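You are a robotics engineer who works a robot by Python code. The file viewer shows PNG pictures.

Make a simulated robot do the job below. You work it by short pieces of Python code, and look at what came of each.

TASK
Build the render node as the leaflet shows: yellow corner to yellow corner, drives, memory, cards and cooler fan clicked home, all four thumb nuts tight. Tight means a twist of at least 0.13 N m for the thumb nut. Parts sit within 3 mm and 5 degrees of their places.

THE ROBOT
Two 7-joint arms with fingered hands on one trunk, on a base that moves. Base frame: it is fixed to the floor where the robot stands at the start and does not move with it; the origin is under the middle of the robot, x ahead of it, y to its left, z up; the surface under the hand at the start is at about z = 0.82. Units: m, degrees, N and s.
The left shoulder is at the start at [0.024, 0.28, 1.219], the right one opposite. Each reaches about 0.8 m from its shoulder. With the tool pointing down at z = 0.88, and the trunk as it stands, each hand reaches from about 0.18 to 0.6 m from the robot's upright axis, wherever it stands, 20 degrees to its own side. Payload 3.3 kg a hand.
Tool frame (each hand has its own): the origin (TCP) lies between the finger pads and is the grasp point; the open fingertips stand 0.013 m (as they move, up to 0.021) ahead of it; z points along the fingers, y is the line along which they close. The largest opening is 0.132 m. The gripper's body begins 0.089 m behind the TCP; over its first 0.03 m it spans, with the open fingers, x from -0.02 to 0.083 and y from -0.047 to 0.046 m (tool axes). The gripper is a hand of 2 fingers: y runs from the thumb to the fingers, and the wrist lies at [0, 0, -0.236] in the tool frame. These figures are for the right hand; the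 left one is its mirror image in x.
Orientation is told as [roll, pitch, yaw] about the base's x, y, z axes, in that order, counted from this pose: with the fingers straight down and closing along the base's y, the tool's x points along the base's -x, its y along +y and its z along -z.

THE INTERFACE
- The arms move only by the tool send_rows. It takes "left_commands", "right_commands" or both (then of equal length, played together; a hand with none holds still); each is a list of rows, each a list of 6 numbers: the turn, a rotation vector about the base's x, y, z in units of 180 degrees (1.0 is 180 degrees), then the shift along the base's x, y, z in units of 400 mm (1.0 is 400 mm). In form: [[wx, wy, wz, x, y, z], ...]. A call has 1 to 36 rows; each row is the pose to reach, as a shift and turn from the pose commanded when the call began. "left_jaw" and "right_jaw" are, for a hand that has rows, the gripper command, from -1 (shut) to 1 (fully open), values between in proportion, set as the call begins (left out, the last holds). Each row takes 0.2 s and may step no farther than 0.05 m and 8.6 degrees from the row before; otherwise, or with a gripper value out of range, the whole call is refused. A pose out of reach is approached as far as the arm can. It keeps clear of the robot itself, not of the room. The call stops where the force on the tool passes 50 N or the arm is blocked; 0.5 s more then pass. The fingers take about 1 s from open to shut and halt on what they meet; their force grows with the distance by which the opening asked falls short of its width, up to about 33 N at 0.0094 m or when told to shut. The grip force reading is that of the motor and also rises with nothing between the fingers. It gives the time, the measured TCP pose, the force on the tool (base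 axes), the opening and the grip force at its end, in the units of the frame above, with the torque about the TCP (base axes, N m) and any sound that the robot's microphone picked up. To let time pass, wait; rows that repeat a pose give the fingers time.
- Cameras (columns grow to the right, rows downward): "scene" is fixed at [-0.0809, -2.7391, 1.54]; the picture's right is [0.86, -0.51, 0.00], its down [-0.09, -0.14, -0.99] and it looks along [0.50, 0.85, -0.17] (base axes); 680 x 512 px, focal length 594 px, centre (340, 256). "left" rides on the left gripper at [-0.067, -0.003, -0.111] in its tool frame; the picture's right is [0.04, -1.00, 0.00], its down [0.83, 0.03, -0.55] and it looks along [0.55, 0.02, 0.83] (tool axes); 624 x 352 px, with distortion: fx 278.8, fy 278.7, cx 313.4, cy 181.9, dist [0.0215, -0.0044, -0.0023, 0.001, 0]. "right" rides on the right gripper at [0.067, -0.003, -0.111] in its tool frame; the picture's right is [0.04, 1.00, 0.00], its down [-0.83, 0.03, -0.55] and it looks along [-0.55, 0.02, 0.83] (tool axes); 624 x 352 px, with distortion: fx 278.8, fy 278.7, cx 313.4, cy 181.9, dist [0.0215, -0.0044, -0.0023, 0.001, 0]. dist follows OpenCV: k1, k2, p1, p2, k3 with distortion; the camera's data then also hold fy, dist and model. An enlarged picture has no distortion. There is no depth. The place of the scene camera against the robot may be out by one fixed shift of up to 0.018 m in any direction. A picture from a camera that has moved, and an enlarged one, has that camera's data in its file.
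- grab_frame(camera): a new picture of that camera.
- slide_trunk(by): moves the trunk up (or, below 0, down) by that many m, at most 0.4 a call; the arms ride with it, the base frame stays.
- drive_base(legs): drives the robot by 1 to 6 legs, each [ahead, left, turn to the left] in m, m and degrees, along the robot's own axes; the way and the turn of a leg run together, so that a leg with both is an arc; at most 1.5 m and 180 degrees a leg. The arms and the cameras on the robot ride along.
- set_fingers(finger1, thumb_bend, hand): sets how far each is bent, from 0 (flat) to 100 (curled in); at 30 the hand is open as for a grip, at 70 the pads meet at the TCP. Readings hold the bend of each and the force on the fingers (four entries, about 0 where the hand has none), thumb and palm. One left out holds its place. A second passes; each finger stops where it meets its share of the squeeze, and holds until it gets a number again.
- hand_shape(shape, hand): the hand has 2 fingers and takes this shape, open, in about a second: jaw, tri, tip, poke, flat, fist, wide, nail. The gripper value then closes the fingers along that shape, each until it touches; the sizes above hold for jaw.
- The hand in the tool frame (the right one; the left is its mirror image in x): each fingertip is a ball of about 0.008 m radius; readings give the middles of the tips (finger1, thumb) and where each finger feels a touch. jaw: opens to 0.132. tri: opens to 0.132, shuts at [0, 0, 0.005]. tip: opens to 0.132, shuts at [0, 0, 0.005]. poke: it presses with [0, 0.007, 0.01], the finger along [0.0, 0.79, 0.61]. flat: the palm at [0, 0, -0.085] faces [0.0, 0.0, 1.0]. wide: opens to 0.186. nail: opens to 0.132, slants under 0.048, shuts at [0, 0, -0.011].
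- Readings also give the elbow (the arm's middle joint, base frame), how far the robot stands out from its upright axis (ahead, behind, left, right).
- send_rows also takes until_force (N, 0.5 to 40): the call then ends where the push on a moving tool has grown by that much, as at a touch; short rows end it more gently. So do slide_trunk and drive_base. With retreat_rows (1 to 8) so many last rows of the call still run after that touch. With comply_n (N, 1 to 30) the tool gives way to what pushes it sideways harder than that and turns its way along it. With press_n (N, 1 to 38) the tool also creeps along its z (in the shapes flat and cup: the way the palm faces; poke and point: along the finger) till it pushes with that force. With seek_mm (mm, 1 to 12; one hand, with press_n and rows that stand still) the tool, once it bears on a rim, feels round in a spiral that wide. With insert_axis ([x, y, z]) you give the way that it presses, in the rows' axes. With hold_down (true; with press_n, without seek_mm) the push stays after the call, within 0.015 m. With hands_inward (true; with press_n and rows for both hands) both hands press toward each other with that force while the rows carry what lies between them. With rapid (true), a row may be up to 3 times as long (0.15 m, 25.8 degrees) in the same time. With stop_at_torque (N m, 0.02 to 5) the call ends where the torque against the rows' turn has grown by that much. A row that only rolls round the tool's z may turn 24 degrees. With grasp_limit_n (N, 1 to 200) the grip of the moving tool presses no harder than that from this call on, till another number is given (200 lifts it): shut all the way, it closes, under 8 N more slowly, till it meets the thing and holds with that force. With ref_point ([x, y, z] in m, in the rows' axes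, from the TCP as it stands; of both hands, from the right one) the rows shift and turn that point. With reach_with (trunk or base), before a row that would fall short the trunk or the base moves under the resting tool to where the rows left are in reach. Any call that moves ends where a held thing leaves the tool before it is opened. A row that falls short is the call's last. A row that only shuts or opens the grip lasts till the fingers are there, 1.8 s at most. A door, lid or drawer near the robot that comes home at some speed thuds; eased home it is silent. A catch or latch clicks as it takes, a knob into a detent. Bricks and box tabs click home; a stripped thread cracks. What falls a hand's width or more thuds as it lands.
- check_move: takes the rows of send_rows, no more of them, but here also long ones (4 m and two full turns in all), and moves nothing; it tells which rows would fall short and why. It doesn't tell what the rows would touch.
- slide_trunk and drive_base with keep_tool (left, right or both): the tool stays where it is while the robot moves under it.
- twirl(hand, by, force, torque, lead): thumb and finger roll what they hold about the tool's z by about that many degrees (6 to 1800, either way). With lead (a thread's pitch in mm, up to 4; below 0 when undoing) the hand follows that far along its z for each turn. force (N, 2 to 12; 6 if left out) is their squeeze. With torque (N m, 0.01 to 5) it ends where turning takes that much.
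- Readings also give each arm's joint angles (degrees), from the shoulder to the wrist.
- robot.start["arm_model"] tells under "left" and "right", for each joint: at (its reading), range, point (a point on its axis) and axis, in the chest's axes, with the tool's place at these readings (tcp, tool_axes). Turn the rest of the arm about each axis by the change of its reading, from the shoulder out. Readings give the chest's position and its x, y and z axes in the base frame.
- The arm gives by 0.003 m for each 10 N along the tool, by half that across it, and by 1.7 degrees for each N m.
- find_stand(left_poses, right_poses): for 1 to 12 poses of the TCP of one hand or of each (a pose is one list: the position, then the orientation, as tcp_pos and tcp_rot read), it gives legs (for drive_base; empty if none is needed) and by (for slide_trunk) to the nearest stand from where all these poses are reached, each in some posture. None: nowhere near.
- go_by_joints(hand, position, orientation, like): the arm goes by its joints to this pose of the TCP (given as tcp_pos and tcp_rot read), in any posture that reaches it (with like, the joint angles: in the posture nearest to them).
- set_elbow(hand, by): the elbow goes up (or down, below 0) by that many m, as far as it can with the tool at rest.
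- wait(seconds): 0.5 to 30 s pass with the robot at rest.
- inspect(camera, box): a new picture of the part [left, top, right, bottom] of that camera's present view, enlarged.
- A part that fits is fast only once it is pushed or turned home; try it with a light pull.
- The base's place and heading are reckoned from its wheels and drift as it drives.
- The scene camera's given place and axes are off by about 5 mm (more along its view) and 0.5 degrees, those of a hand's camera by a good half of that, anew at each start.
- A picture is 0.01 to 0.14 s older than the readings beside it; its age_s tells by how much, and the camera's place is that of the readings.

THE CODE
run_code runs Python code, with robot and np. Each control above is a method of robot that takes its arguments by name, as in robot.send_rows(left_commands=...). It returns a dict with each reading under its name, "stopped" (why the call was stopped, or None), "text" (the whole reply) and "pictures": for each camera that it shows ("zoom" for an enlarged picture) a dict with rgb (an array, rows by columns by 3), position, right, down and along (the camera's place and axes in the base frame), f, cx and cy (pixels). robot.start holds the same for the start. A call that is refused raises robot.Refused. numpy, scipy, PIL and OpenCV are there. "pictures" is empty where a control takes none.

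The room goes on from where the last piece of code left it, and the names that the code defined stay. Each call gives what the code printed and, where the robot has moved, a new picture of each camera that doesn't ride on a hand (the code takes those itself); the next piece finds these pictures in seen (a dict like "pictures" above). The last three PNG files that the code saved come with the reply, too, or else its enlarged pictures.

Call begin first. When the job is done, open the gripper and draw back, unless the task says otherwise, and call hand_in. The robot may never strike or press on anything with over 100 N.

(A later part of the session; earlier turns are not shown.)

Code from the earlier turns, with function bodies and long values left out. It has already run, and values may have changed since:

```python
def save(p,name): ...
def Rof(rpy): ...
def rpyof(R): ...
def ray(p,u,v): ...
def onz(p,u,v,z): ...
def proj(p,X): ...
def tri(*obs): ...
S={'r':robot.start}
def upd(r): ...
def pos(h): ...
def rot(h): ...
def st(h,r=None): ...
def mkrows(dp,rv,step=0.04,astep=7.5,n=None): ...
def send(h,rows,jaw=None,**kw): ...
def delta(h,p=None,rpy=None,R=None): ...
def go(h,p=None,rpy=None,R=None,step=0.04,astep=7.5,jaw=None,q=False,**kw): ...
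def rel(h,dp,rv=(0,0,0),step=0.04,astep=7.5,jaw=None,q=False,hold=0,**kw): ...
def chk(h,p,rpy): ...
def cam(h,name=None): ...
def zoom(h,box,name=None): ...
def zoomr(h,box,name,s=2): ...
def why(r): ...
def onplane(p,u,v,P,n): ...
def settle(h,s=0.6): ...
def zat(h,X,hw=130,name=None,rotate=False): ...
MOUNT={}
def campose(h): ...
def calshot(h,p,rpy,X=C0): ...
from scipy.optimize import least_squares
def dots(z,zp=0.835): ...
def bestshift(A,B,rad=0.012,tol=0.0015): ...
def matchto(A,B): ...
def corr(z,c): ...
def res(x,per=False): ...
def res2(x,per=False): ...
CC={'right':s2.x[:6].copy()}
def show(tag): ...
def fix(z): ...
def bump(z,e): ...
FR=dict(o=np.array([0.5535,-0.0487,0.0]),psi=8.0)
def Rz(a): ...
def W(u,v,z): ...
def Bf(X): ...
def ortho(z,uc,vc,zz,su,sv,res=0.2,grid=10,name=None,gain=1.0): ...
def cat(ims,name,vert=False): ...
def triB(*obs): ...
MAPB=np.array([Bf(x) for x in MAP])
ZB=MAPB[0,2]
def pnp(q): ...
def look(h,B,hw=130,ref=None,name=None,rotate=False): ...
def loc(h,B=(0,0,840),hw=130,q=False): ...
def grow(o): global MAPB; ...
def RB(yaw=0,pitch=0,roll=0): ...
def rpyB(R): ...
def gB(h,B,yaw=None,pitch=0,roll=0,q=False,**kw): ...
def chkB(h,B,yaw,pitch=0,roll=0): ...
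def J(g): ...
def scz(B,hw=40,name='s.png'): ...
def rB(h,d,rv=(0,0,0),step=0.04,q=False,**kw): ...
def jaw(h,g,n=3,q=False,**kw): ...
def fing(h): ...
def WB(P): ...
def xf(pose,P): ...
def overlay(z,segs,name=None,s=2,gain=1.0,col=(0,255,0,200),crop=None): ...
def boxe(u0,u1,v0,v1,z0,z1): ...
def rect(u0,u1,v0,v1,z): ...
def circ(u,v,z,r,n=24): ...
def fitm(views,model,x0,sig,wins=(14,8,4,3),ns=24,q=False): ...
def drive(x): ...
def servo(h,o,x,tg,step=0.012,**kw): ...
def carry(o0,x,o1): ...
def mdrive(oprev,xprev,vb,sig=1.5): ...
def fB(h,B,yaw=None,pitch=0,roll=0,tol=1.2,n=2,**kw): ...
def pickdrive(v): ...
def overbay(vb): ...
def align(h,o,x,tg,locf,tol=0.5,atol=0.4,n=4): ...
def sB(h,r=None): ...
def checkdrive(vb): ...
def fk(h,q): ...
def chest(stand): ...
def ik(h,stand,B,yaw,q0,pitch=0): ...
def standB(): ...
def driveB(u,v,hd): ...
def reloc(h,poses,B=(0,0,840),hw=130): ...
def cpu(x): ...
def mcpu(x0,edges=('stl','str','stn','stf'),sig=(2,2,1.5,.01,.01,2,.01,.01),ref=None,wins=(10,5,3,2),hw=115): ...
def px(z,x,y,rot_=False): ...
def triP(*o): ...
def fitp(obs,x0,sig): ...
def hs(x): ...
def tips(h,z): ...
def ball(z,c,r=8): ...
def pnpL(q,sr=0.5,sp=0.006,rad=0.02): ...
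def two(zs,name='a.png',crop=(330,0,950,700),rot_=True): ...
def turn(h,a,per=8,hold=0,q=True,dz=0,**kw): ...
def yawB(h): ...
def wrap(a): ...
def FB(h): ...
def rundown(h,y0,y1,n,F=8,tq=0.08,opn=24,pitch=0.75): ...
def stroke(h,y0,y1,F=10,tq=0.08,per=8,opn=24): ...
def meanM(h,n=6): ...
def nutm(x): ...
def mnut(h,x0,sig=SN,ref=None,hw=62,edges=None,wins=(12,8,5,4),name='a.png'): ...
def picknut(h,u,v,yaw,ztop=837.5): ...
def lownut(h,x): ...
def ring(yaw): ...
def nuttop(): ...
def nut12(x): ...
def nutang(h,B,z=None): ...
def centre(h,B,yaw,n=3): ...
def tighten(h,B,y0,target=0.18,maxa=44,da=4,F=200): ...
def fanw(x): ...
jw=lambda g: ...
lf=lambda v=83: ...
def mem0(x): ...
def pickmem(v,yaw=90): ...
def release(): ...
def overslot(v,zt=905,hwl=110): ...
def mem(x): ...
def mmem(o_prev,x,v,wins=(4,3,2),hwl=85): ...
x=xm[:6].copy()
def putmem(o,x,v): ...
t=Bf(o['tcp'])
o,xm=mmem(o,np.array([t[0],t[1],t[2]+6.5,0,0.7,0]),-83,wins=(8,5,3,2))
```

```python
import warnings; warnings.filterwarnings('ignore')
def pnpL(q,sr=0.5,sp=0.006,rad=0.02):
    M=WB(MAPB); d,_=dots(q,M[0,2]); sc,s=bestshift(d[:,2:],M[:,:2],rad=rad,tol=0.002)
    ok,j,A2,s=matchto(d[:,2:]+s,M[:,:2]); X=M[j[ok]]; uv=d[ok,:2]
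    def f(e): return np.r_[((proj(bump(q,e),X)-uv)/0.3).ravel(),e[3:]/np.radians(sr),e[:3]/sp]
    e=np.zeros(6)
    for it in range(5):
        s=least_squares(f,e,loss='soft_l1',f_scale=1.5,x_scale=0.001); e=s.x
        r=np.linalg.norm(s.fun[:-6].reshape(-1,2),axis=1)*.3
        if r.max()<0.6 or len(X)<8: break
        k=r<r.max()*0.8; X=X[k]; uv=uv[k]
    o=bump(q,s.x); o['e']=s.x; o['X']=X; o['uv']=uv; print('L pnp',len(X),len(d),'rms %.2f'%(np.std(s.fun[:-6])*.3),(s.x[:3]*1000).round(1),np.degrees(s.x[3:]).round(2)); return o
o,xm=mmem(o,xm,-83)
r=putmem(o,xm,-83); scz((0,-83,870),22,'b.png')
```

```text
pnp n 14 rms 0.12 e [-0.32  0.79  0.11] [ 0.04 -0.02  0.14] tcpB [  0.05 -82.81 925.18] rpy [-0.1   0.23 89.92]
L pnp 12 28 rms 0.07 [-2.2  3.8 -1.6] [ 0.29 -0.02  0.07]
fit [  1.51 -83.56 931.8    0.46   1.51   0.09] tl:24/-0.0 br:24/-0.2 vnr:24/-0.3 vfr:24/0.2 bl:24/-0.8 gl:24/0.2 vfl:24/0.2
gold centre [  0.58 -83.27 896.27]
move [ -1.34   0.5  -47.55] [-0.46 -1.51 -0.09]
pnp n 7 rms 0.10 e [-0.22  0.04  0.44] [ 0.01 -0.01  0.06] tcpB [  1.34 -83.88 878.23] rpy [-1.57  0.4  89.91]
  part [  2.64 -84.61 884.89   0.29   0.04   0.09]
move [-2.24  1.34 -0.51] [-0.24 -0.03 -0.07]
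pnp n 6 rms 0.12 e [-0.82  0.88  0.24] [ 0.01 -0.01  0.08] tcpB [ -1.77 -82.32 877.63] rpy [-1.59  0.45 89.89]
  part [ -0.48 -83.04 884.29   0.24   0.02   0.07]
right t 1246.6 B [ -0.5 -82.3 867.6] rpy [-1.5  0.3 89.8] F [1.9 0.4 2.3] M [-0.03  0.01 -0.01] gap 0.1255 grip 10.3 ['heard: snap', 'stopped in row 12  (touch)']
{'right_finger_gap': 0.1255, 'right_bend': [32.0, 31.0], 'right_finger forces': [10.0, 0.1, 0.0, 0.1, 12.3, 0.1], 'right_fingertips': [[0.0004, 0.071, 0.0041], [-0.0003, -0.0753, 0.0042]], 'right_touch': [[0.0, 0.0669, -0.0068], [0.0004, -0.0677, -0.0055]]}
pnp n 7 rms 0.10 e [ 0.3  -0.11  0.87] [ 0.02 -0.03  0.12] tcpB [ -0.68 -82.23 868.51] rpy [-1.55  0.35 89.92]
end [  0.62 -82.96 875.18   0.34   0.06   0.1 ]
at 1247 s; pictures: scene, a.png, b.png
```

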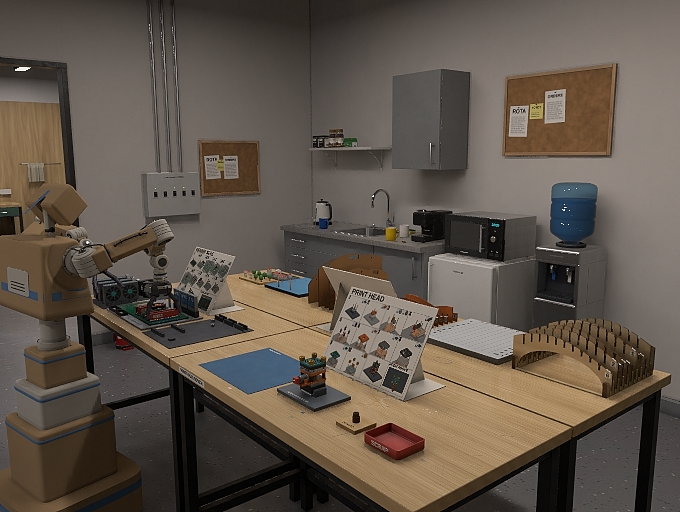

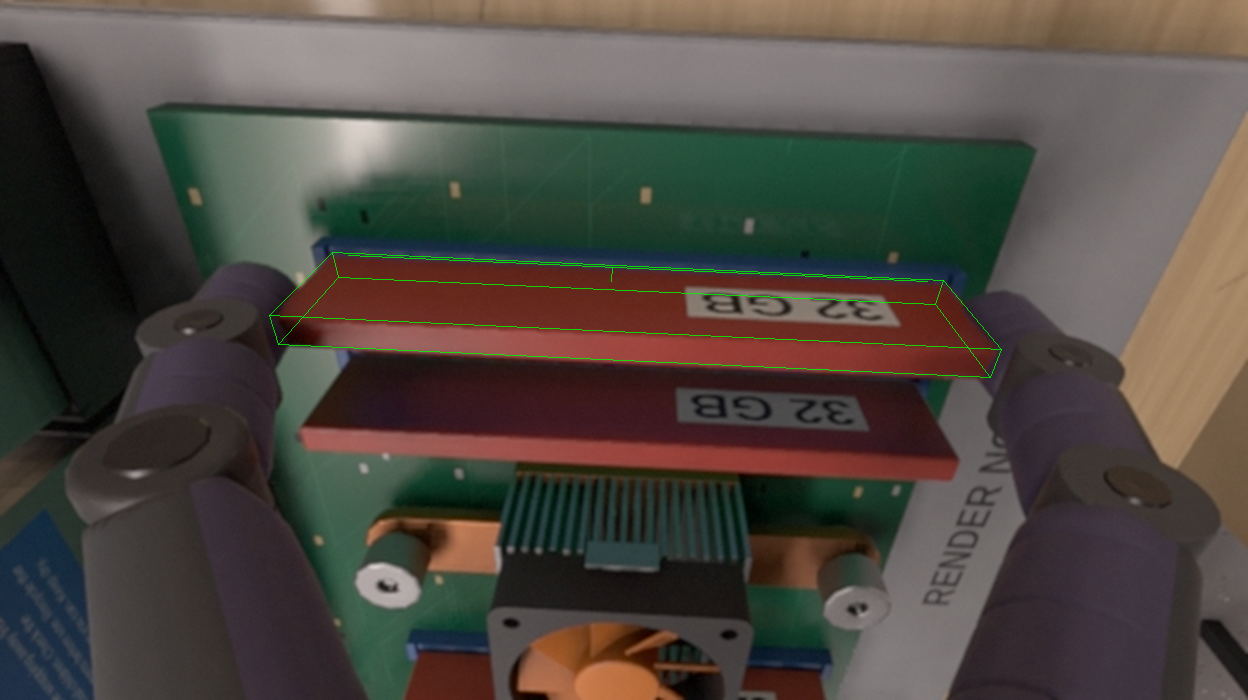

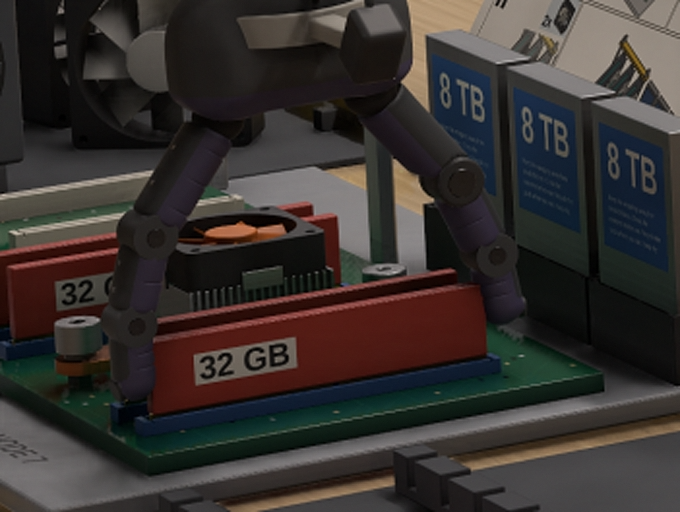

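```python
release(); gB('right',(-60,-150,1010),90,q=True); upd(robot.hand_shape(shape='jaw',hand='right'))
gB('left',(-120,300,1060),150,10,q=True); gB('left',(-100,340,1060),180,0); why(S['r'])
print(S['r']['chest position'],S['r']['left_joint angles'])
T=[(-24,395,920),(-24,548,920),(-24,548,1000),(-24,395,1000),(10,150,930),(10,150,1010),(10,290,930),(10,290,1010)]
for stand in [(-440,180,-10,0),(-460,200,-10,0),(-440,200,0,0),(-480,200,-15,0),(-440,140,-10,0),(-420,200,0,0),(-440,160,-5,0)]:
    print(stand,[int(ik('left',stand,B,180,[130,15,-115,80,-70,40,40])[2]) for B in T])
T=[(238,470,850),(238,470,950),(155,436,900),(160,511,900),(-103,165,905),(-103,255,905),(112,215,970),(112,215,1010)]
for stand in [(-375,200,-25,0),(-375,160,-25,0),(-375,240,-25,0),(-360,200,-15,0),(-380,200,-35,0),(-400,200,-30,0)]:
    print(stand,[int(ik('left',stand,B,180,[130,15,-115,80,-70,40,40])[2]) for B in T])
```

```text
left t 1256.3 B [-101.4  341.1 1060.5] rpy [  -0.3   -0.3 -179.9] F [-0.5 -0.5  0. ] M [ 0.02  0.03 -0.03] gap 0.1322 grip 0.0 
["left joints allow a turn about the tool's z of: [240.0, -110.0]"]
[0.1331, -0.0636, 1.157] [145.2, 20.8, -125.4, 98.5, -71.4, 46.2, 57.8]
(-440, 180, -10, 0) [20, -61, 4, 18, 9, 8, 22, 21]
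(-460, 200, -10, 0) [20, 13, 7, 19, 0, 0, 22, 19]
(-440, 200, 0, 0) [22, 17, 13, 21, -13, -12, 17, 17]
(-480, 200, -15, 0) [19, 10, 3, 16, 7, 6, 21, 18]
(-440, 140, -10, 0) [18, 8, 0, 15, 18, 17, 21, 19]
(-420, 200, 0, 0) [23, 17, 13, 22, -12, -10, 20, 19]
(-440, 160, -5, 0) [20, 13, 7, 18, 4, 4, 22, 20]
(-375, 200, -25, 0) [19, 9, 14, 11, 23, 3, 20, 19]
(-375, 160, -25, 0) [18, 7, -61, 8, 13, -4, 19, 18]
(-375, 240, -25, 0) [19, 11, 16, -63, 17, 11, 20, 19]
(-360, 200, -15, 0) [16, 10, 18, 16, 14, 11, 21, 20]
(-380, 200, -35, 0) [17, 2, 6, -1, 12, -6, 18, 17]
(-400, 200, -30, 0) [18, 7, 12, 8, 20, 1, 18, 17]
at 1256 s; pictures: scene
```

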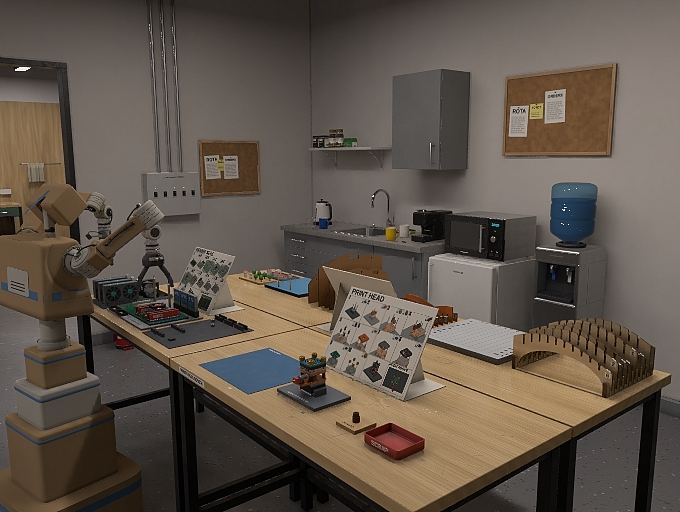

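```python
r=upd(robot.slide_trunk(by=0.058)); print(r['chest position'],r['stopped'])
driveB(-440,150,-7); sB('left'); sB('right')
gB('left',(-110,420,1100),180,q=True)
reloc('right',[((-10,40,1000),90),((-60,60,1000),30)],B=(0,110,840),hw=170)
```

```text
[0.1306, -0.0656, 1.2148] None
stand [-437.4  146.8   -6.8] None
left t 1259.7 B [ -25.1  326.8 1119.2] rpy [ -0.4  -0.2 161.3] F [0.1 0.2 0.4] M [ 0.02 -0.   -0.03] gap 0.1322 grip 0.2 
right t 1259.7 B [-142.9 -153.4 1067. ] rpy [-0.2 -0.1 71.2] F [-0.8  0.2  0. ] M [-0.01  0.02  0.05] gap 0.1321 grip 0.1 
shift [-1.3  0.1] 15 22
shift [-0.3  1.7] 22 47
old {'o': array([ 0.557 , -0.0454,  0.    ]), 'psi': 8.089827162633265} new [ 0.5575 -0.0464  7.9533] rms 0.6759023818347648
at 1267 s; pictures: scene, 1714_zoom.png, 1717_zoom.png
```

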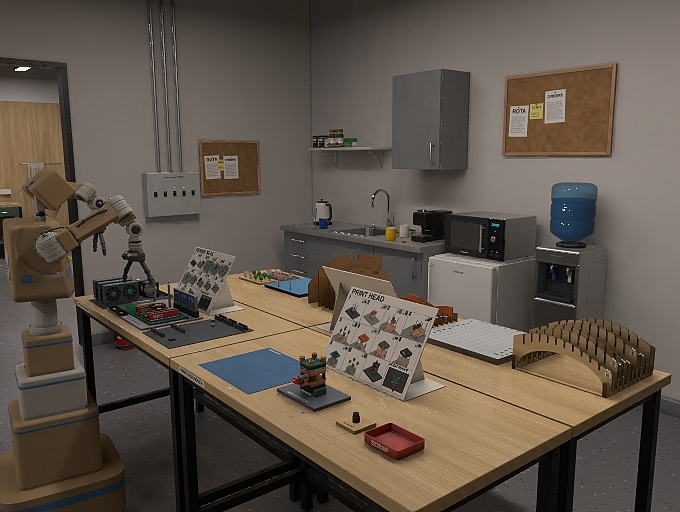

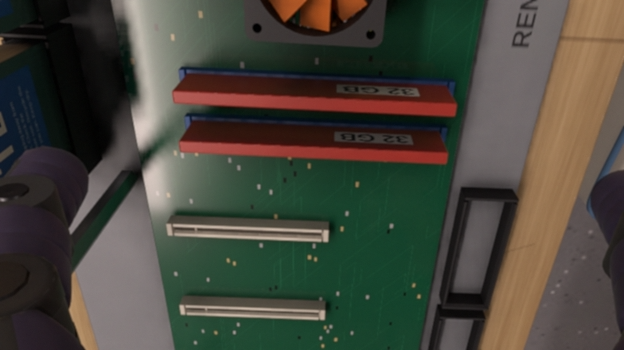

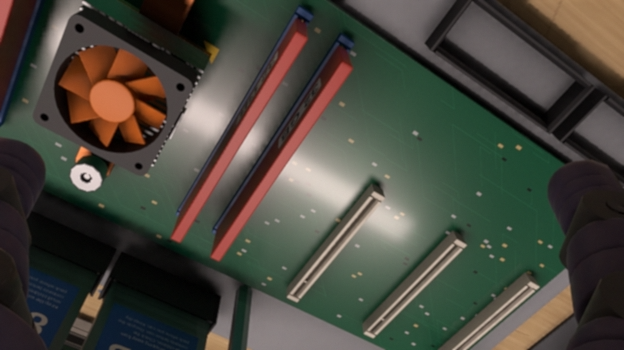

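```python
print(MOUNT, CC)
print(np.round(np.array(MAPB),1).tolist())
```

```text
{'left': {'t': array([-0.0654, -0.0036, -0.1107]), 'A': array([[ 0.0419,  0.8318,  0.5535],
       [-0.9991,  0.0331,  0.0259],
       [ 0.0032, -0.554 ,  0.8325]])}, 'right': {'t': array([ 0.0668, -0.0026, -0.1101]), 'A': array([[ 0.0405, -0.8326, -0.5523],
       [ 0.9992,  0.0339,  0.0222],
       [ 0.0002, -0.5528,  0.8333]])}} {'right': array([-0.0016,  0.002 ,  0.0013, -0.0031, -0.0023,  0.0018])}
[[-4.1, -68.0, 839.5], [-15.4, -67.7, 839.5], [-66.6, -67.8, 839.5], [28.1, -63.2, 839.5], [-5.6, -63.7, 839.5], [-47.4, -62.7, 839.5], [29.4, -48.8, 839.5], [50.9, -47.1, 839.5], [-47.8, -49.4, 839.5], [4.2, -45.5, 839.5], [-44.1, -41.8, 839.5], [-10.0, -35.8, 839.5], [-64.2, -31.9, 839.5], [67.1, -23.4, 839.5], [-70.3, -26.4, 839.5], [74.0, -17.8, 839.5], [47.3, -17.5, 839.5], [-74.8, -19.1, 839.5], [-2.1, -13.0, 839.5], [17.4, -10.4, 839.5], [52.4, 1.6, 839.5], [-34.7, -1.6, 839.5], [-3.6, 2.0, 839.5], [18.4, 5.2, 839.5], [-33.9, 6.6, 839.5], [93.4, 12.4, 839.5], [58.4, 28.0, 839.5], [19.8, 35.1, 839.5], [73.6, 39.4, 839.5], [0.7, 47.9, 839.5], [39.3, 51.5, 839.5], [-33.1, 69.1, 839.5], [-65.6, 90.8, 839.5], [80.4, 103.2, 839.5], [68.4, 102.9, 839.5], [-0.9, -99.3, 839.5], [-23.7, -93.7, 839.5], [-31.9, -73.7, 839.5], [76.5, 104.6, 839.5], [49.5, 106.4, 839.5], [44.6, 111.0, 839.5], [6.8, 72.4, 839.5], [39.8, -98.7, 839.5], [15.0, 102.8, 839.5], [3.7, 107.8, 839.5], [-0.5, 66.8, 839.5], [-25.0, 118.6, 839.5], [-40.1, 101.4, 839.5], [-65.4, 68.4, 839.5], [-64.4, -17.8, 839.5], [78.3, -75.8, 839.5], [87.4, -68.8, 839.5], [4.4, 98.6, 839.5], [33.4, 122.9, 839.5], [26.3, 126.3, 839.5], [88.2, 131.1, 839.5], [74.9, 134.7, 839.5], [-20.1, 139.1, 839.5], [23.7, 143.0, 839.5], [67.4, 148.7, 839.5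], [-48.3, 146.8, 839.5], [-0.5, 164.4, 839.5], [2.4, 173.6, 839.5], [-1.5, 175.0, 839.5]]
at 1267 s; pictures: none, as the robot has not moved
```

```python
p=cam('left','l.png'); z=scz((30,330,880),330,'s.png')
print(sB if not callable(sB) else '')
print(Bf(pos('left')), Bf(pos('right')))
```

```text
Traceback (most recent call last):
  File "code120", line 1, in <module>
    p=cam('left','l.png'); z=scz((30,330,880),330,'s.png')
                             ~~~^^^^^^^^^^^^^^^^^^^^^^^^^^
  File "code28", line 6, in scz
    c=proj(seen['scene'],W(*B))[0]; return zoom('scene',[c[0]-hw*1.33,c[1]-hw,c[0]+hw*1.33,c[1]+hw],name)
                                           ~~~~^^^^^^^^^^^^^^^^^^^^^^^^^^^^^^^^^^^^^^^^^^^^^^^^^^^^^^^^^^
  File "code4", line 48, in zoom
    p=robot.inspect(camera=h,box=[int(round(b)) for b in box])['pictures']['zoom']
      ~~~~~~~~~~~~~^^^^^^^^^^^^^^^^^^^^^^^^^^^^^^^^^^^^^^^^^^^
Refused: -300 is not a number from 0 to 680
at 1267 s; pictures: l.png
```

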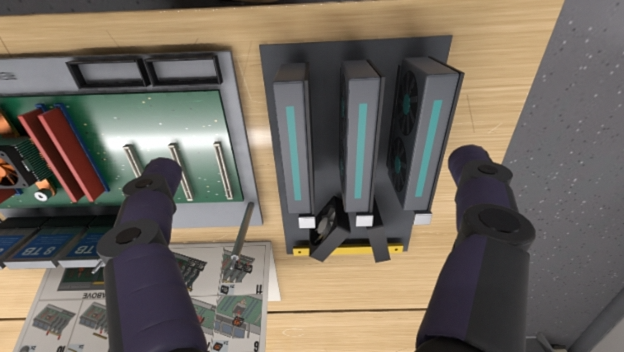

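```python
z=scz((30,330,880),70,'s.png')
```

```text
at 1267 s; pictures: s.png
```

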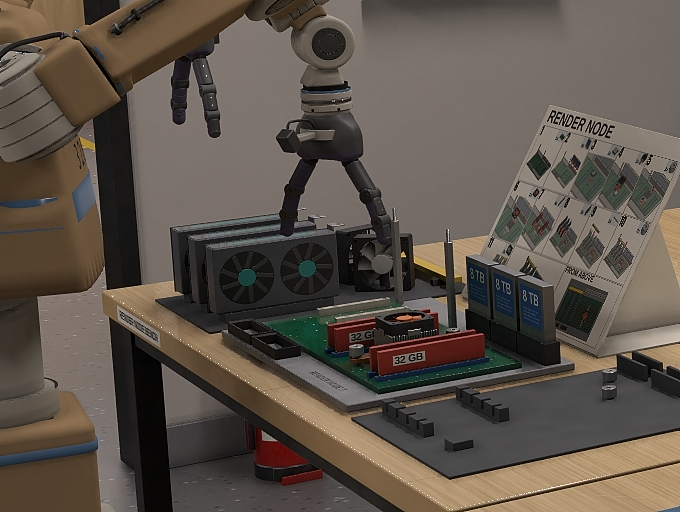

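```python
calR=[]
for P,yaw,T in [((-50,120,995),10,(10,150,840)),((-45,190,995),10,(10,215,840)),((-45,230,995),30,(10,270,840)),((-10,130,995),70,(10,200,840)),((0,190,995),80,(10,260,840)),((-20,60,995),70,(0,130,840))]:
    r=gB('right',P,yaw,q=True); settle('right')
    z=look('right',T,150); d,_=dots(z,ZB/1000); calR.append(z); print(P,yaw,r['stopped'],len(d),Bf(pos('right')).round(1))
cat([ortho(z,10,200,ZB,230,280,0.6,20) for z in calR[:3]],'a.png')
cat([ortho(z,10,200,ZB,230,280,0.6,20) for z in calR[3:]],'b.png')
```

```text
(-50, 120, 995) 10 None 68 [-53.4 106.8 998.6]
(-45, 190, 995) 10 None 47 [-53.4 106.8 998.6]
(-45, 230, 995) 30 None 38 [-53.4 106.8 998.6]
(-10, 130, 995) 70 None 43 [-52.7 106.6 998.7]
(0, 190, 995) 80 None 38 [-52.7 106.6 998.7]
(-20, 60, 995) 70 None 32 [-17.9  59.3 992.1]
at 1275 s; pictures: scene, a.png, b.png
```

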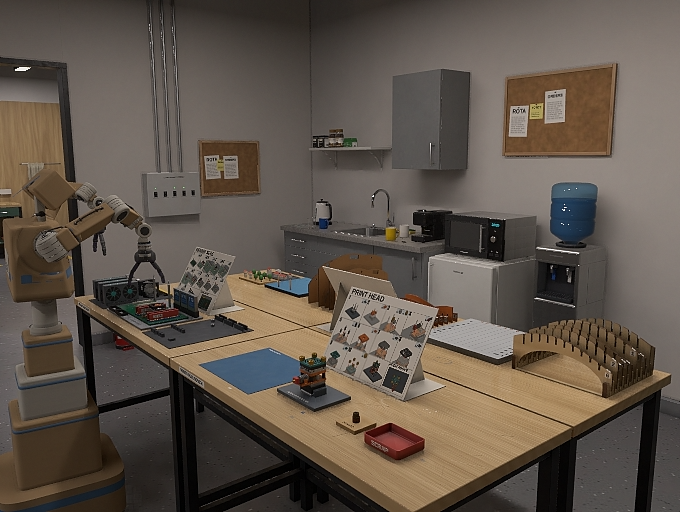

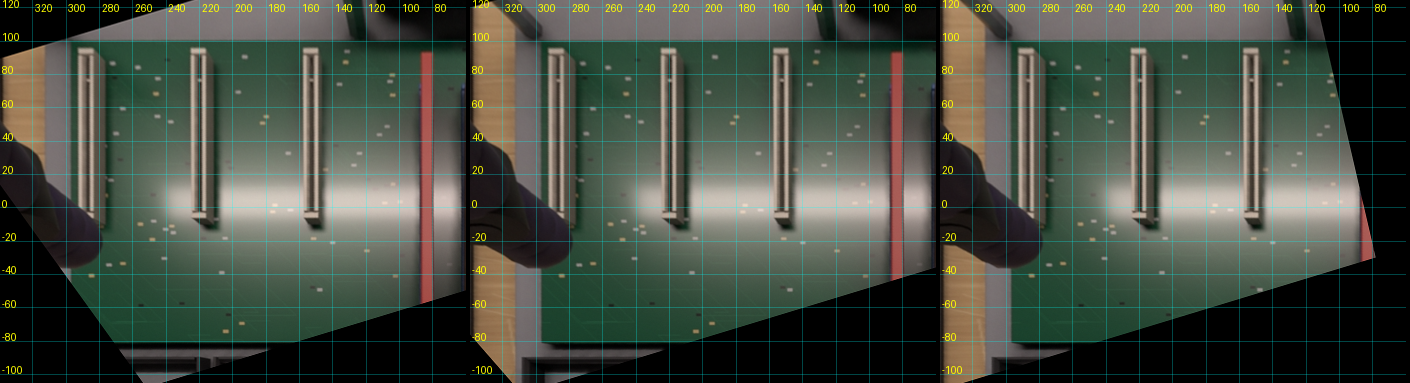

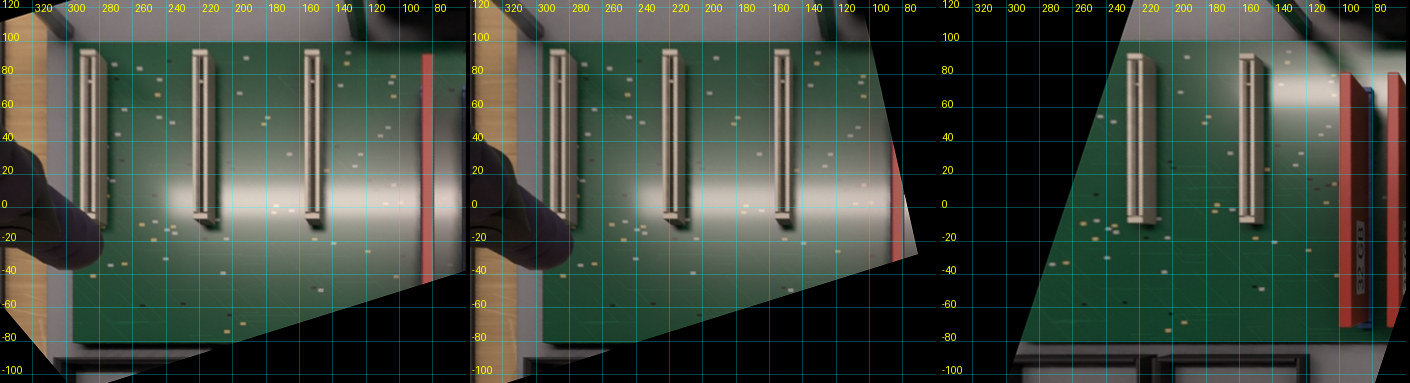

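```python
print(S['r']['text'])
chkB('right',(-45,190,995),10)
chkB('right',(0,190,995),80)
chkB('right',(-20,120,995),70)
```

```text
t: 1275.2
left_tcp_pos: [0.3915, 0.358, 1.0978]
left_tcp_rot: [0.1, -0.1, -171.7]
left_contact_force: [0.0, 0.7, 0.2]
left_mean force: [0.32, 0.09, 0.11]
left_moment: [0.02, -0.02, 0.01]
left_finger_gap: 0.1322
left_grasp_force: 0.1
left_shape: jaw
left_bend: [30.0, 30.0]
left_finger forces: [0.0, 0.0, 0.0, 0.0, 0.0, 0.0]
left_fingertips: [[-0.0002, 0.0734, 0.0051], [-0.0005, -0.0749, 0.0055]]
left_joint angles: [152.1, 45.2, -122.3, 126.5, -78.1, 40.6, 80.6]
left_elbow: [0.2371, 0.5105, 1.4019]
right_tcp_pos: [0.5315, 0.0098, 0.9921]
right_tcp_rot: [0.1, -0.1, 77.4]
right_contact_force: [0.4, 0.2, 0.2]
right_mean force: [0.22, -0.27, 0.04]
right_moment: [-0.01, -0.02, 0.0]
right_finger_gap: 0.1321
right_grasp_force: 0.0
right_shape: jaw
right_bend: [30.0, 29.0]
right_finger forces: [0.0, 0.0, 0.0, 0.0, 0.0, 0.1]
right_fingertips: [[-0.0001, 0.0738, 0.0053], [0.0003, -0.0739, 0.0048]]
right_joint angles: [121.7, -11.5, -125.3, 71.6, -58.2, 41.0, 9.2]
right_elbow: [0.3822, -0.1531, 1.3431]
trunk travel left (down, up): [-0.497, 0.264]
robot x, y, heading: [0.1033, 0.0384, 1.3]
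stands out: [0.511, 0.31, 0.544, 0.34]
chest position: [0.112, 0.0426, 1.2146]
chest axes: [[0.9995, 0.0207, -0.0239], [-0.0208, 0.9998, -0.0016], [0.0238, 0.0021, 0.9997]]
(-45, 190, 995) 10 right hand would fall short: row 1, 2, 3 (row 1: the arm would meet the robot's body; short by 0.016 m and 7.0 degrees; no clear posture reaches the last pose from here; it does with the base 0.071 m ahead and 0.071 to the left; it does with the tool turned by [13.0, -7.0, 0.0] degrees about the base axes; with reach_with the robot looks for a place from which the rows are in reach)
right fingertips at the last pose, as now bent (base frame): [[0.462, 0.206, 0.992], [0.509, 0.066, 0.992]]
(0, 190, 995) 80 right hand would fall short: row 1, 2 (row 1: the arm would meet the robot's body; short by 0.054 m and 5.0 degrees; no clear posture reaches the last pose from here; it does with the base 0.141 m ahead and 0.141 to the left; it does with the tool turned by [30.0, -1.0, 0.0] degrees about the base axes; with reach_with the robot looks for a place from which the rows are in reach)
right fingertips at the last pose, as now bent (base frame): [[0.456, 0.144, 0.992], [0.604, 0.14, 0.992]]
(-20, 120, 995) 70 right hand would fall short: row 1 (row 1: the arm would meet the robot's body; short by 0.047 m and 0.0 degrees; no clear posture reaches the last pose from here; it does with the base 0.1 m ahead and 0.0 to the left; it does with the tool turned by [13.0, 8.0, 0.0] degrees about the base axes; with reach_with the robot looks for a place from which the rows are in reach)
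right fingertips at the last pose, as now bent (base frame): [[0.447, 0.085, 0.992], [0.592, 0.055, 0.992]]
at 1275 s; pictures: scene
```

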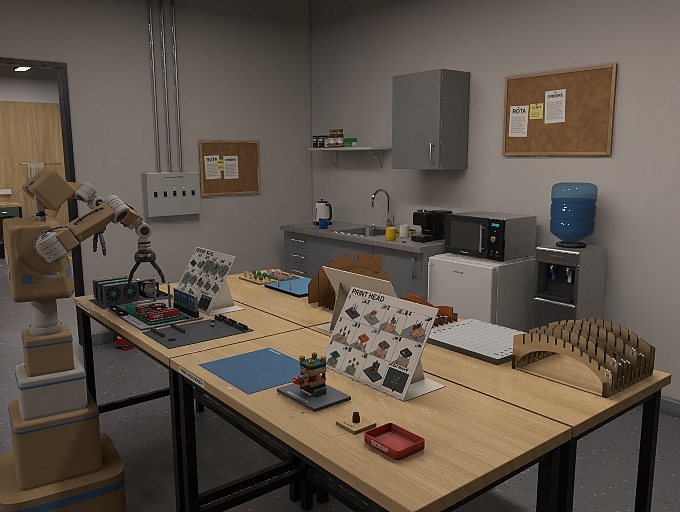

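```python
gB('right',(-60,0,1010),60,q=True); gB('right',(-100,-90,1060),30)
calL=[]
for P,yaw,pitch,T in [((-50,290,1000),180,0,(10,240,840)),((-45,220,985),180,0,(10,210,840)),((-45,150,985),180,0,(10,160,840)),((-20,200,990),130,0,(10,150,840)),((10,230,995),90,0,(10,170,840)),((10,300,995),90,0,(10,240,840)),((-20,190,990),230,0,(10,230,840)),((-40,220,940),180,0,(0,210,840)),((-40,230,1050),180,0,(10,200,840))]:
    r=gB('left',P,yaw,pitch,q=True); settle('left')
    z=look('left',T,170); d,_=dots(z,ZB/1000); calL.append(z); print(P,yaw,r['stopped'],len(d),Bf(pos('left')).round(1),rpyB(rot('left')).round(1))
    if r['stopped']: break
cat([ortho(z,10,200,ZB,230,280,0.6,20) for z in calL[:3]],'a.png')
cat([ortho(z,10,200,ZB,230,280,0.6,20) for z in calL[3:6]],'b.png')
cat([ortho(z,10,200,ZB,230,280,0.6,20) for z in calL[6:]],'c.png')
```

```text
right t 1277.5 B [ -99.1  -88.4 1057.4] rpy [ 0.3  0.2 30.1] F [-0.2  0.2 -0.3] M [ 0.03 -0.   -0.02] gap 0.1321 grip 0.1 
(-50, 290, 1000) 180 None 42 [ -52.7  285.  1001.2] [  0.1   0.2 179.7]
(-45, 220, 985) 180 None 50 [-46.6 222.2 986.1] [   0.     0.  -179.8]
(-45, 150, 985) 180 None 59 [-44.3 148.3 985.3] [ -0.1  -0.2 179.6]
(-20, 200, 990) 130 None 53 [-20.  200.9 988.9] [  0.2   0.  130.3]
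(10, 230, 995) 90 None 46 [  9.8 233.1 995.8] [-0.1  0.4 89.6]
(10, 300, 995) 90 None 34 [ 12.  300.3 992. ] [-0.  -0.2 90.2]
(-20, 190, 990) 230 None 39 [-22.8 186.9 990. ] [  -0.4    0.1 -130. ]
(-40, 220, 940) 180 None 54 [-36.9 221.1 941.8] [  0.4  -0.4 179.8]
(-40, 230, 1050) 180 None 59 [ -41.   231.5 1046.5] [   0.1    0.1 -180. ]
at 1298 s; pictures: scene, a.png, b.png, c.png
```

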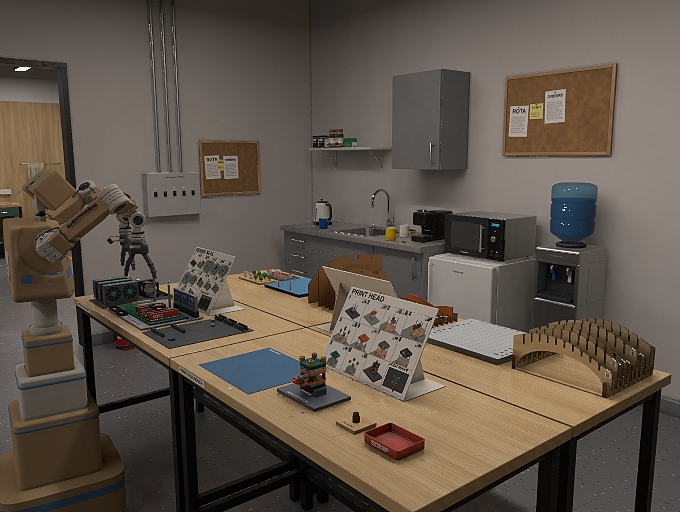

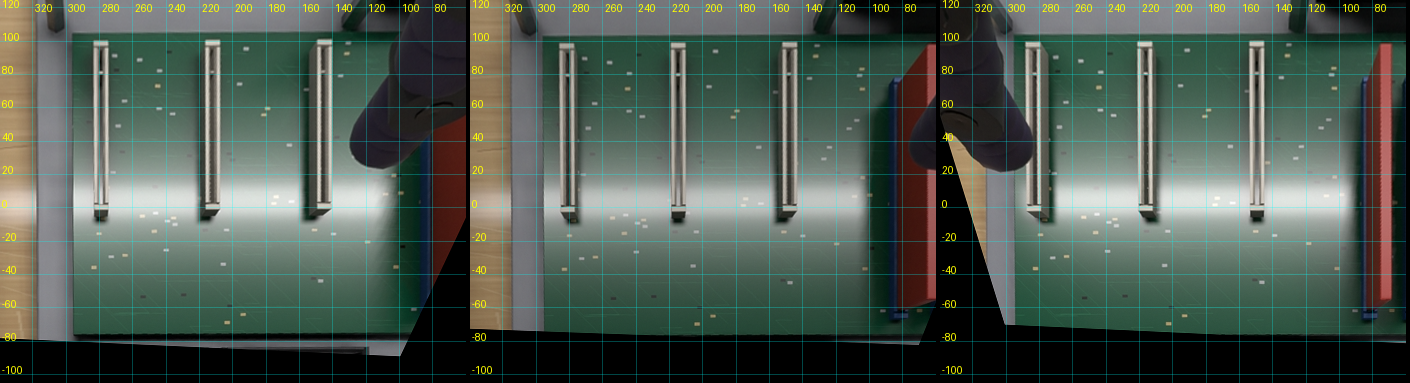

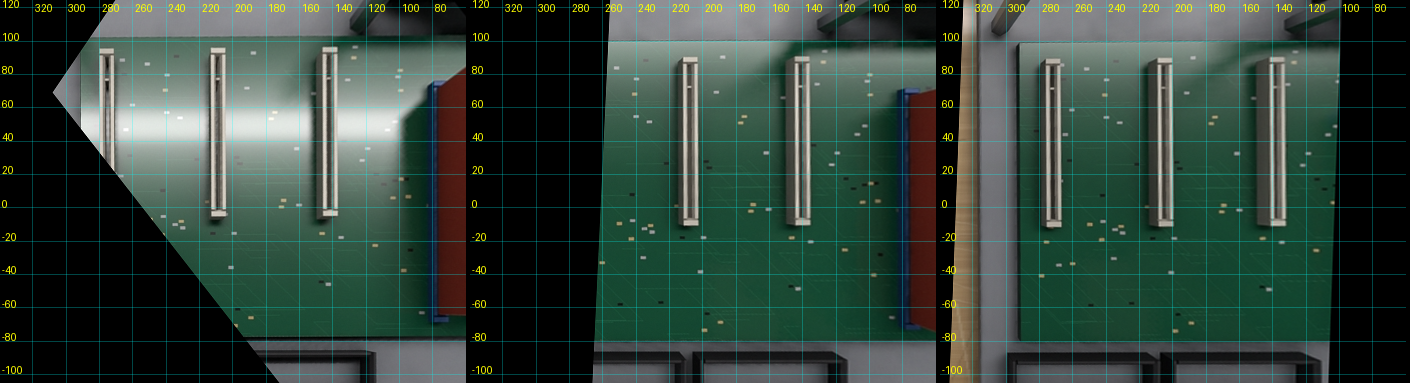

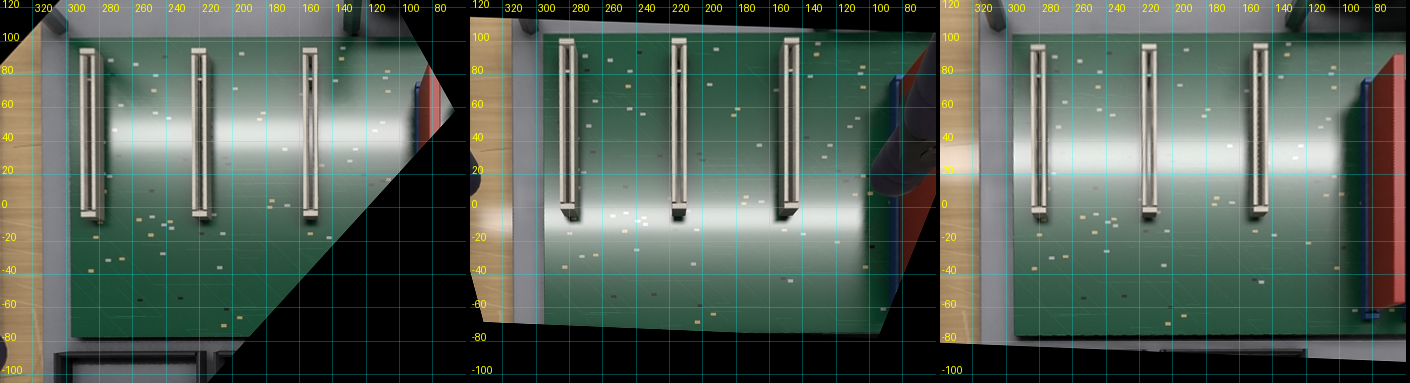

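```python
def okdot(b):
    u,v=b[:,0],b[:,1]; m=(u>-77)&(u<97)&(v>98)&(v<294)
    for vs in (148,215,282): m&=~((abs(v-vs)<11.5)&(u>-16))
    return m
views=calR[:1]+calR[2:4]+calR[5:]+calL
DD=[]
for z in views:
    d,_=dots(z,ZB/1000); b=np.array([Bf([x[2],x[3],ZB/1000]) for x in d]); DD.append((d,b))
ref=DD[0][1][okdot(DD[0][1])][:,:2]; tracks=[[p] for p in ref]; OB=[]
for k,(d,b) in enumerate(DD):
    ref=np.array([np.mean(t,0) for t in tracks])
    sc,s=bestshift(b[:,:2]/1000,ref/1000,rad=0.012,tol=0.0015)
    ok,j,A2,_=matchto(b[:,:2]/1000+s,ref/1000); A2=A2*1000; good=okdot(A2); n=0
    for i in range(len(d)):
        if not good[i]: continue
        dd=np.linalg.norm(ref-A2[i],axis=1)
        if dd.min()<1.2: jj=dd.argmin(); tracks[jj].append(A2[i]); OB.append((k,jj,d[i,0],d[i,1])); n+=1
        elif dd.min()>2.5: tracks.append([A2[i]]); OB.append((k,len(tracks)-1,d[i,0],d[i,1]))
    print(k,(s*1000).round(1),n,len(tracks))
OB=np.array(OB); cnt=np.bincount(OB[:,1].astype(int),minlength=len(tracks)); keep=np.where(cnt>=4)[0]; idx={j:i for i,j in enumerate(keep)}
OB=np.array([[o[0],idx[int(o[1])],o[2],o[3]] for o in OB if int(o[1]) in idx]); P0=np.array([np.mean(tracks[j],0) for j in keep]); print(len(P0),len(OB))
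nQ=len(P0); NV=len(views)
def res3(x,per=False):
    c=x[:6]; P=WB(np.c_[x[7:7+2*nQ].reshape(-1,2)*1000,np.full(nQ,x[6]*1000)]); E=x[7+2*nQ:].reshape(NV,6); out=[]
    for k,z in enumerate(views):
        o=OB[OB[:,0]==k]; q=bump(z,E[k])
        if z['h']=='left': q=corr(q,c)
        out.append((proj(q,P[o[:,1].astype(int)])-o[:,2:])/0.25)
    if per: return out
    return np.r_[np.concatenate(out).ravel(),(E[:,:3]/0.0005).ravel(),(E[:,3:]/np.radians(0.15)).ravel()]
x0=np.r_[np.zeros(6),ZB/1000,P0.ravel()/1000,np.zeros(6*NV)]
s3=least_squares(res3,x0,loss='soft_l1',x_scale=0.001,max_nfev=30)
x=s3.x; print('c',(x[:3]*1000).round(2),np.degrees(x[3:6]).round(2),'z',x[6]*1000)
E=x[7+2*nQ:].reshape(NV,6)
for k,o in enumerate(res3(x,True)): print(k,views[k]['h'],len(o),(o.std()*0.25).round(2),(E[k,:3]*1000).round(2),np.degrees(E[k,3:]).round(2))
PN=x[7:7+2*nQ].reshape(-1,2)*1000
for m in MAPB:
    dd=np.linalg.norm(PN-m[:2],axis=1)
    if m[1]>97: print(m[:2].round(1),(PN[dd.argmin()]-m[:2]).round(2) if dd.min()<3 else None)
```

```text
0 [0. 0.] 41 41
1 [0.  0.1] 35 41
2 [0.6 0.8] 39 41
3 [0.  1.3] 19 45
4 [-5.   0.9] 32 49
5 [-3.5  0.4] 42 51
6 [-4.2  1.6] 43 51
7 [-2.9  5.2] 34 51
8 [-0.2  4.8] 40 51
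9 [0.2 5.6] 31 51
10 [-2.7 -1.7] 34 51
11 [-4.8  0.7] 46 51
12 [-4.4  1.1] 45 52
48 487
c [-0.14 -2.09 -3.69] [0.24 0.02 0.16] z 839.5717922986912
0 right 41 0.06 [ 0.13 -0.39 -0.52] [-0.03 -0.07 -0.04]
1 right 35 0.04 [ 0.09 -0.31 -0.42] [-0.05 -0.07 -0.04]
2 right 39 0.05 [0.08 0.07 0.3 ] [-0.04 -0.12  0.01]
3 right 23 0.25 [-0.05 -0.12  0.76] [0.04 0.04 0.01]
4 left 35 0.11 [-0.2  -0.11  0.08] [0.05 0.05 0.02]
5 left 42 0.1 [ 0.38 -0.21  0.7 ] [ 0.02 -0.   -0.01]
6 left 43 0.09 [ 0.03  0.32 -0.36] [-0.03 -0.05  0.05]
7 left 34 0.12 [-0.39  0.93 -0.14] [-0.  0.  0.]
8 left 40 0.07 [-0.43 -0.24 -0.35] [-0.03  0.04  0.02]
9 left 31 0.07 [ 0.24  0.13 -0.02] [ 0.1   0.02 -0.08]
10 left 34 0.08 [0.1  0.64 1.07] [ 0.01 -0.   -0.05]
11 left 45 0.09 [-0.89 -0.03  0.19] [-0.02  0.02  0.07]
12 left 45 0.1 [ 0.52 -0.07 -0.57] [ 0.05 -0.05 -0.02]
[ 80.4 103.2] [-0.43  0.76]
[ 68.4 102.9] [-0.48  0.75]
[ 76.5 104.6] [-0.48  0.77]
[ 49.5 106.4] [-0.41  0.74]
[ 44.6 111. ] [-0.47  0.71]
[ 15.  102.8] [-0.42  0.73]
[  3.7 107.8] [-0.42  0.66]
[-25.  118.6] [-0.44  0.69]
[-40.1 101.4] [-0.38  0.68]
[ 4.4 98.6] [-0.4   0.59]
[ 33.4 122.9] [-0.48  0.7 ]
[ 26.3 126.3] [-0.48  0.68]
[ 88.2 131.1] [-0.49  0.75]
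[ 74.9 134.7] [-0.49  0.92]
[-20.1 139.1] [-0.43  0.69]
[ 23.7 143. ] None
[ 67.4 148.7] None
[-48.3 146.8] [-0.4   0.64]
[ -0.5 164.4] [-0.46  0.53]
[  2.4 173.6] [-0.49  0.69]
[ -1.5 175. ] [-0.46  0.64]
at 1298 s; pictures: none, as the robot has not moved
```

```python
CC['left']=x[:6].copy()
sh=np.array([-0.45,0.7]); FR['o']=FR['o']+Rz(FR['psi'])@np.r_[sh/1000,0]
MAPB=np.vstack([MAPB[MAPB[:,1]<=97],np.c_[PN-sh,np.full(nQ,ZB)]])
VW=[corr(bump(z,E[k]),CC['left']) if z['h']=='left' else bump(z,E[k]) for k,z in enumerate(views)]
cat([ortho(VW[k],42,215,850.5,120,30,0.12,5) for k in (5,11,8,9,10,0)],'a.png')
```

```text
at 1298 s; pictures: a.png
```

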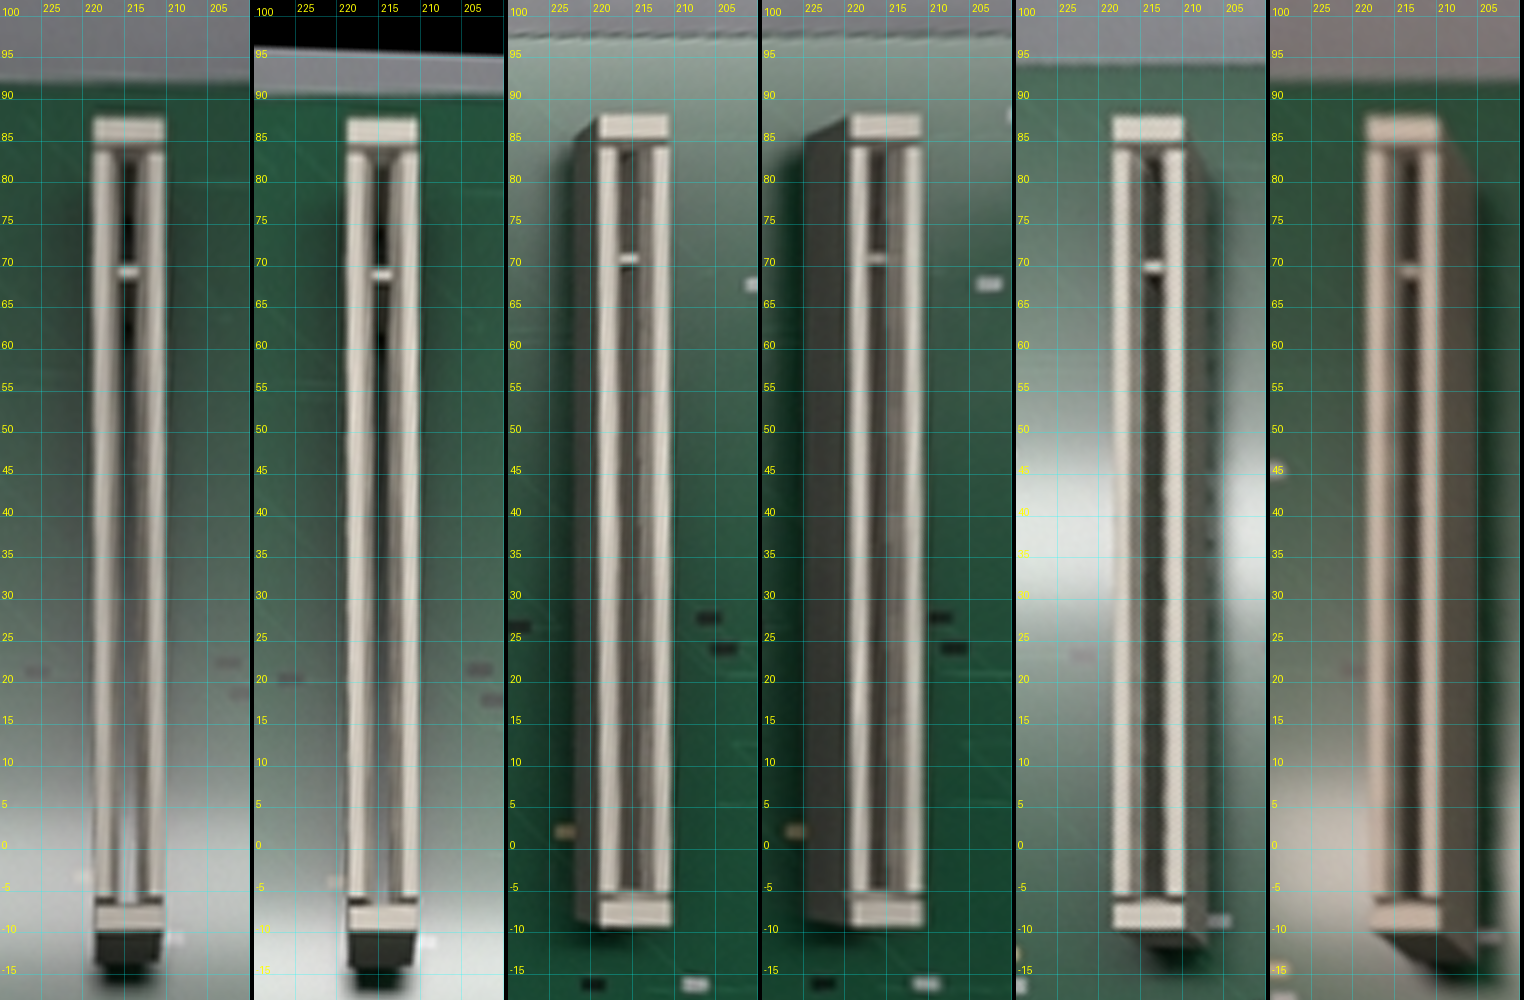

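```python
SL=[]
for vs in (148,214.6,281):
    def mdl(x): return boxe(x[0]-x[3],x[0]+x[3],x[1]-x[4],x[1]+x[4],ZB,x[2])
    vv=[(VW[k],['tl','tr','tn','tf']) for k in (0,4,5,6,7,9,10,11,12)]
    xs=fitm(vv,mdl,[39.4,vs,850,48.9,4.3],[5,5,5,5,2],wins=(4,2,1.5),q=True); print(xs.round(2)); SL.append(xs)
cat([ortho(VW[k],42,v,SL[1][2],120,30,0.12,5) for k,v in ((6,148),(8,148),(4,281),(9,281))],'a.png')
gB('left',(-110,400,1060),180,q=True); gB('left',(-120,430,1020),180); settle('left')
pA=look('left',(0,470,900),200,name='b.png',rotate=True)
```

```text
[ 39.78 148.56 849.56  48.99   3.15]
[ 39.69 214.45 849.5   48.96   4.25]
[ 39.5  280.27 849.79  48.91   3.21]
left t 1300.8 B [-121.6  430.5 1019.4] rpy [ -0.3  -0.1 179.7] F [0.1 0.1 0.5] M [ 0.    0.02 -0.02] gap 0.1322 grip 0.0
at 1301 s; pictures: scene, a.png, b.png
```

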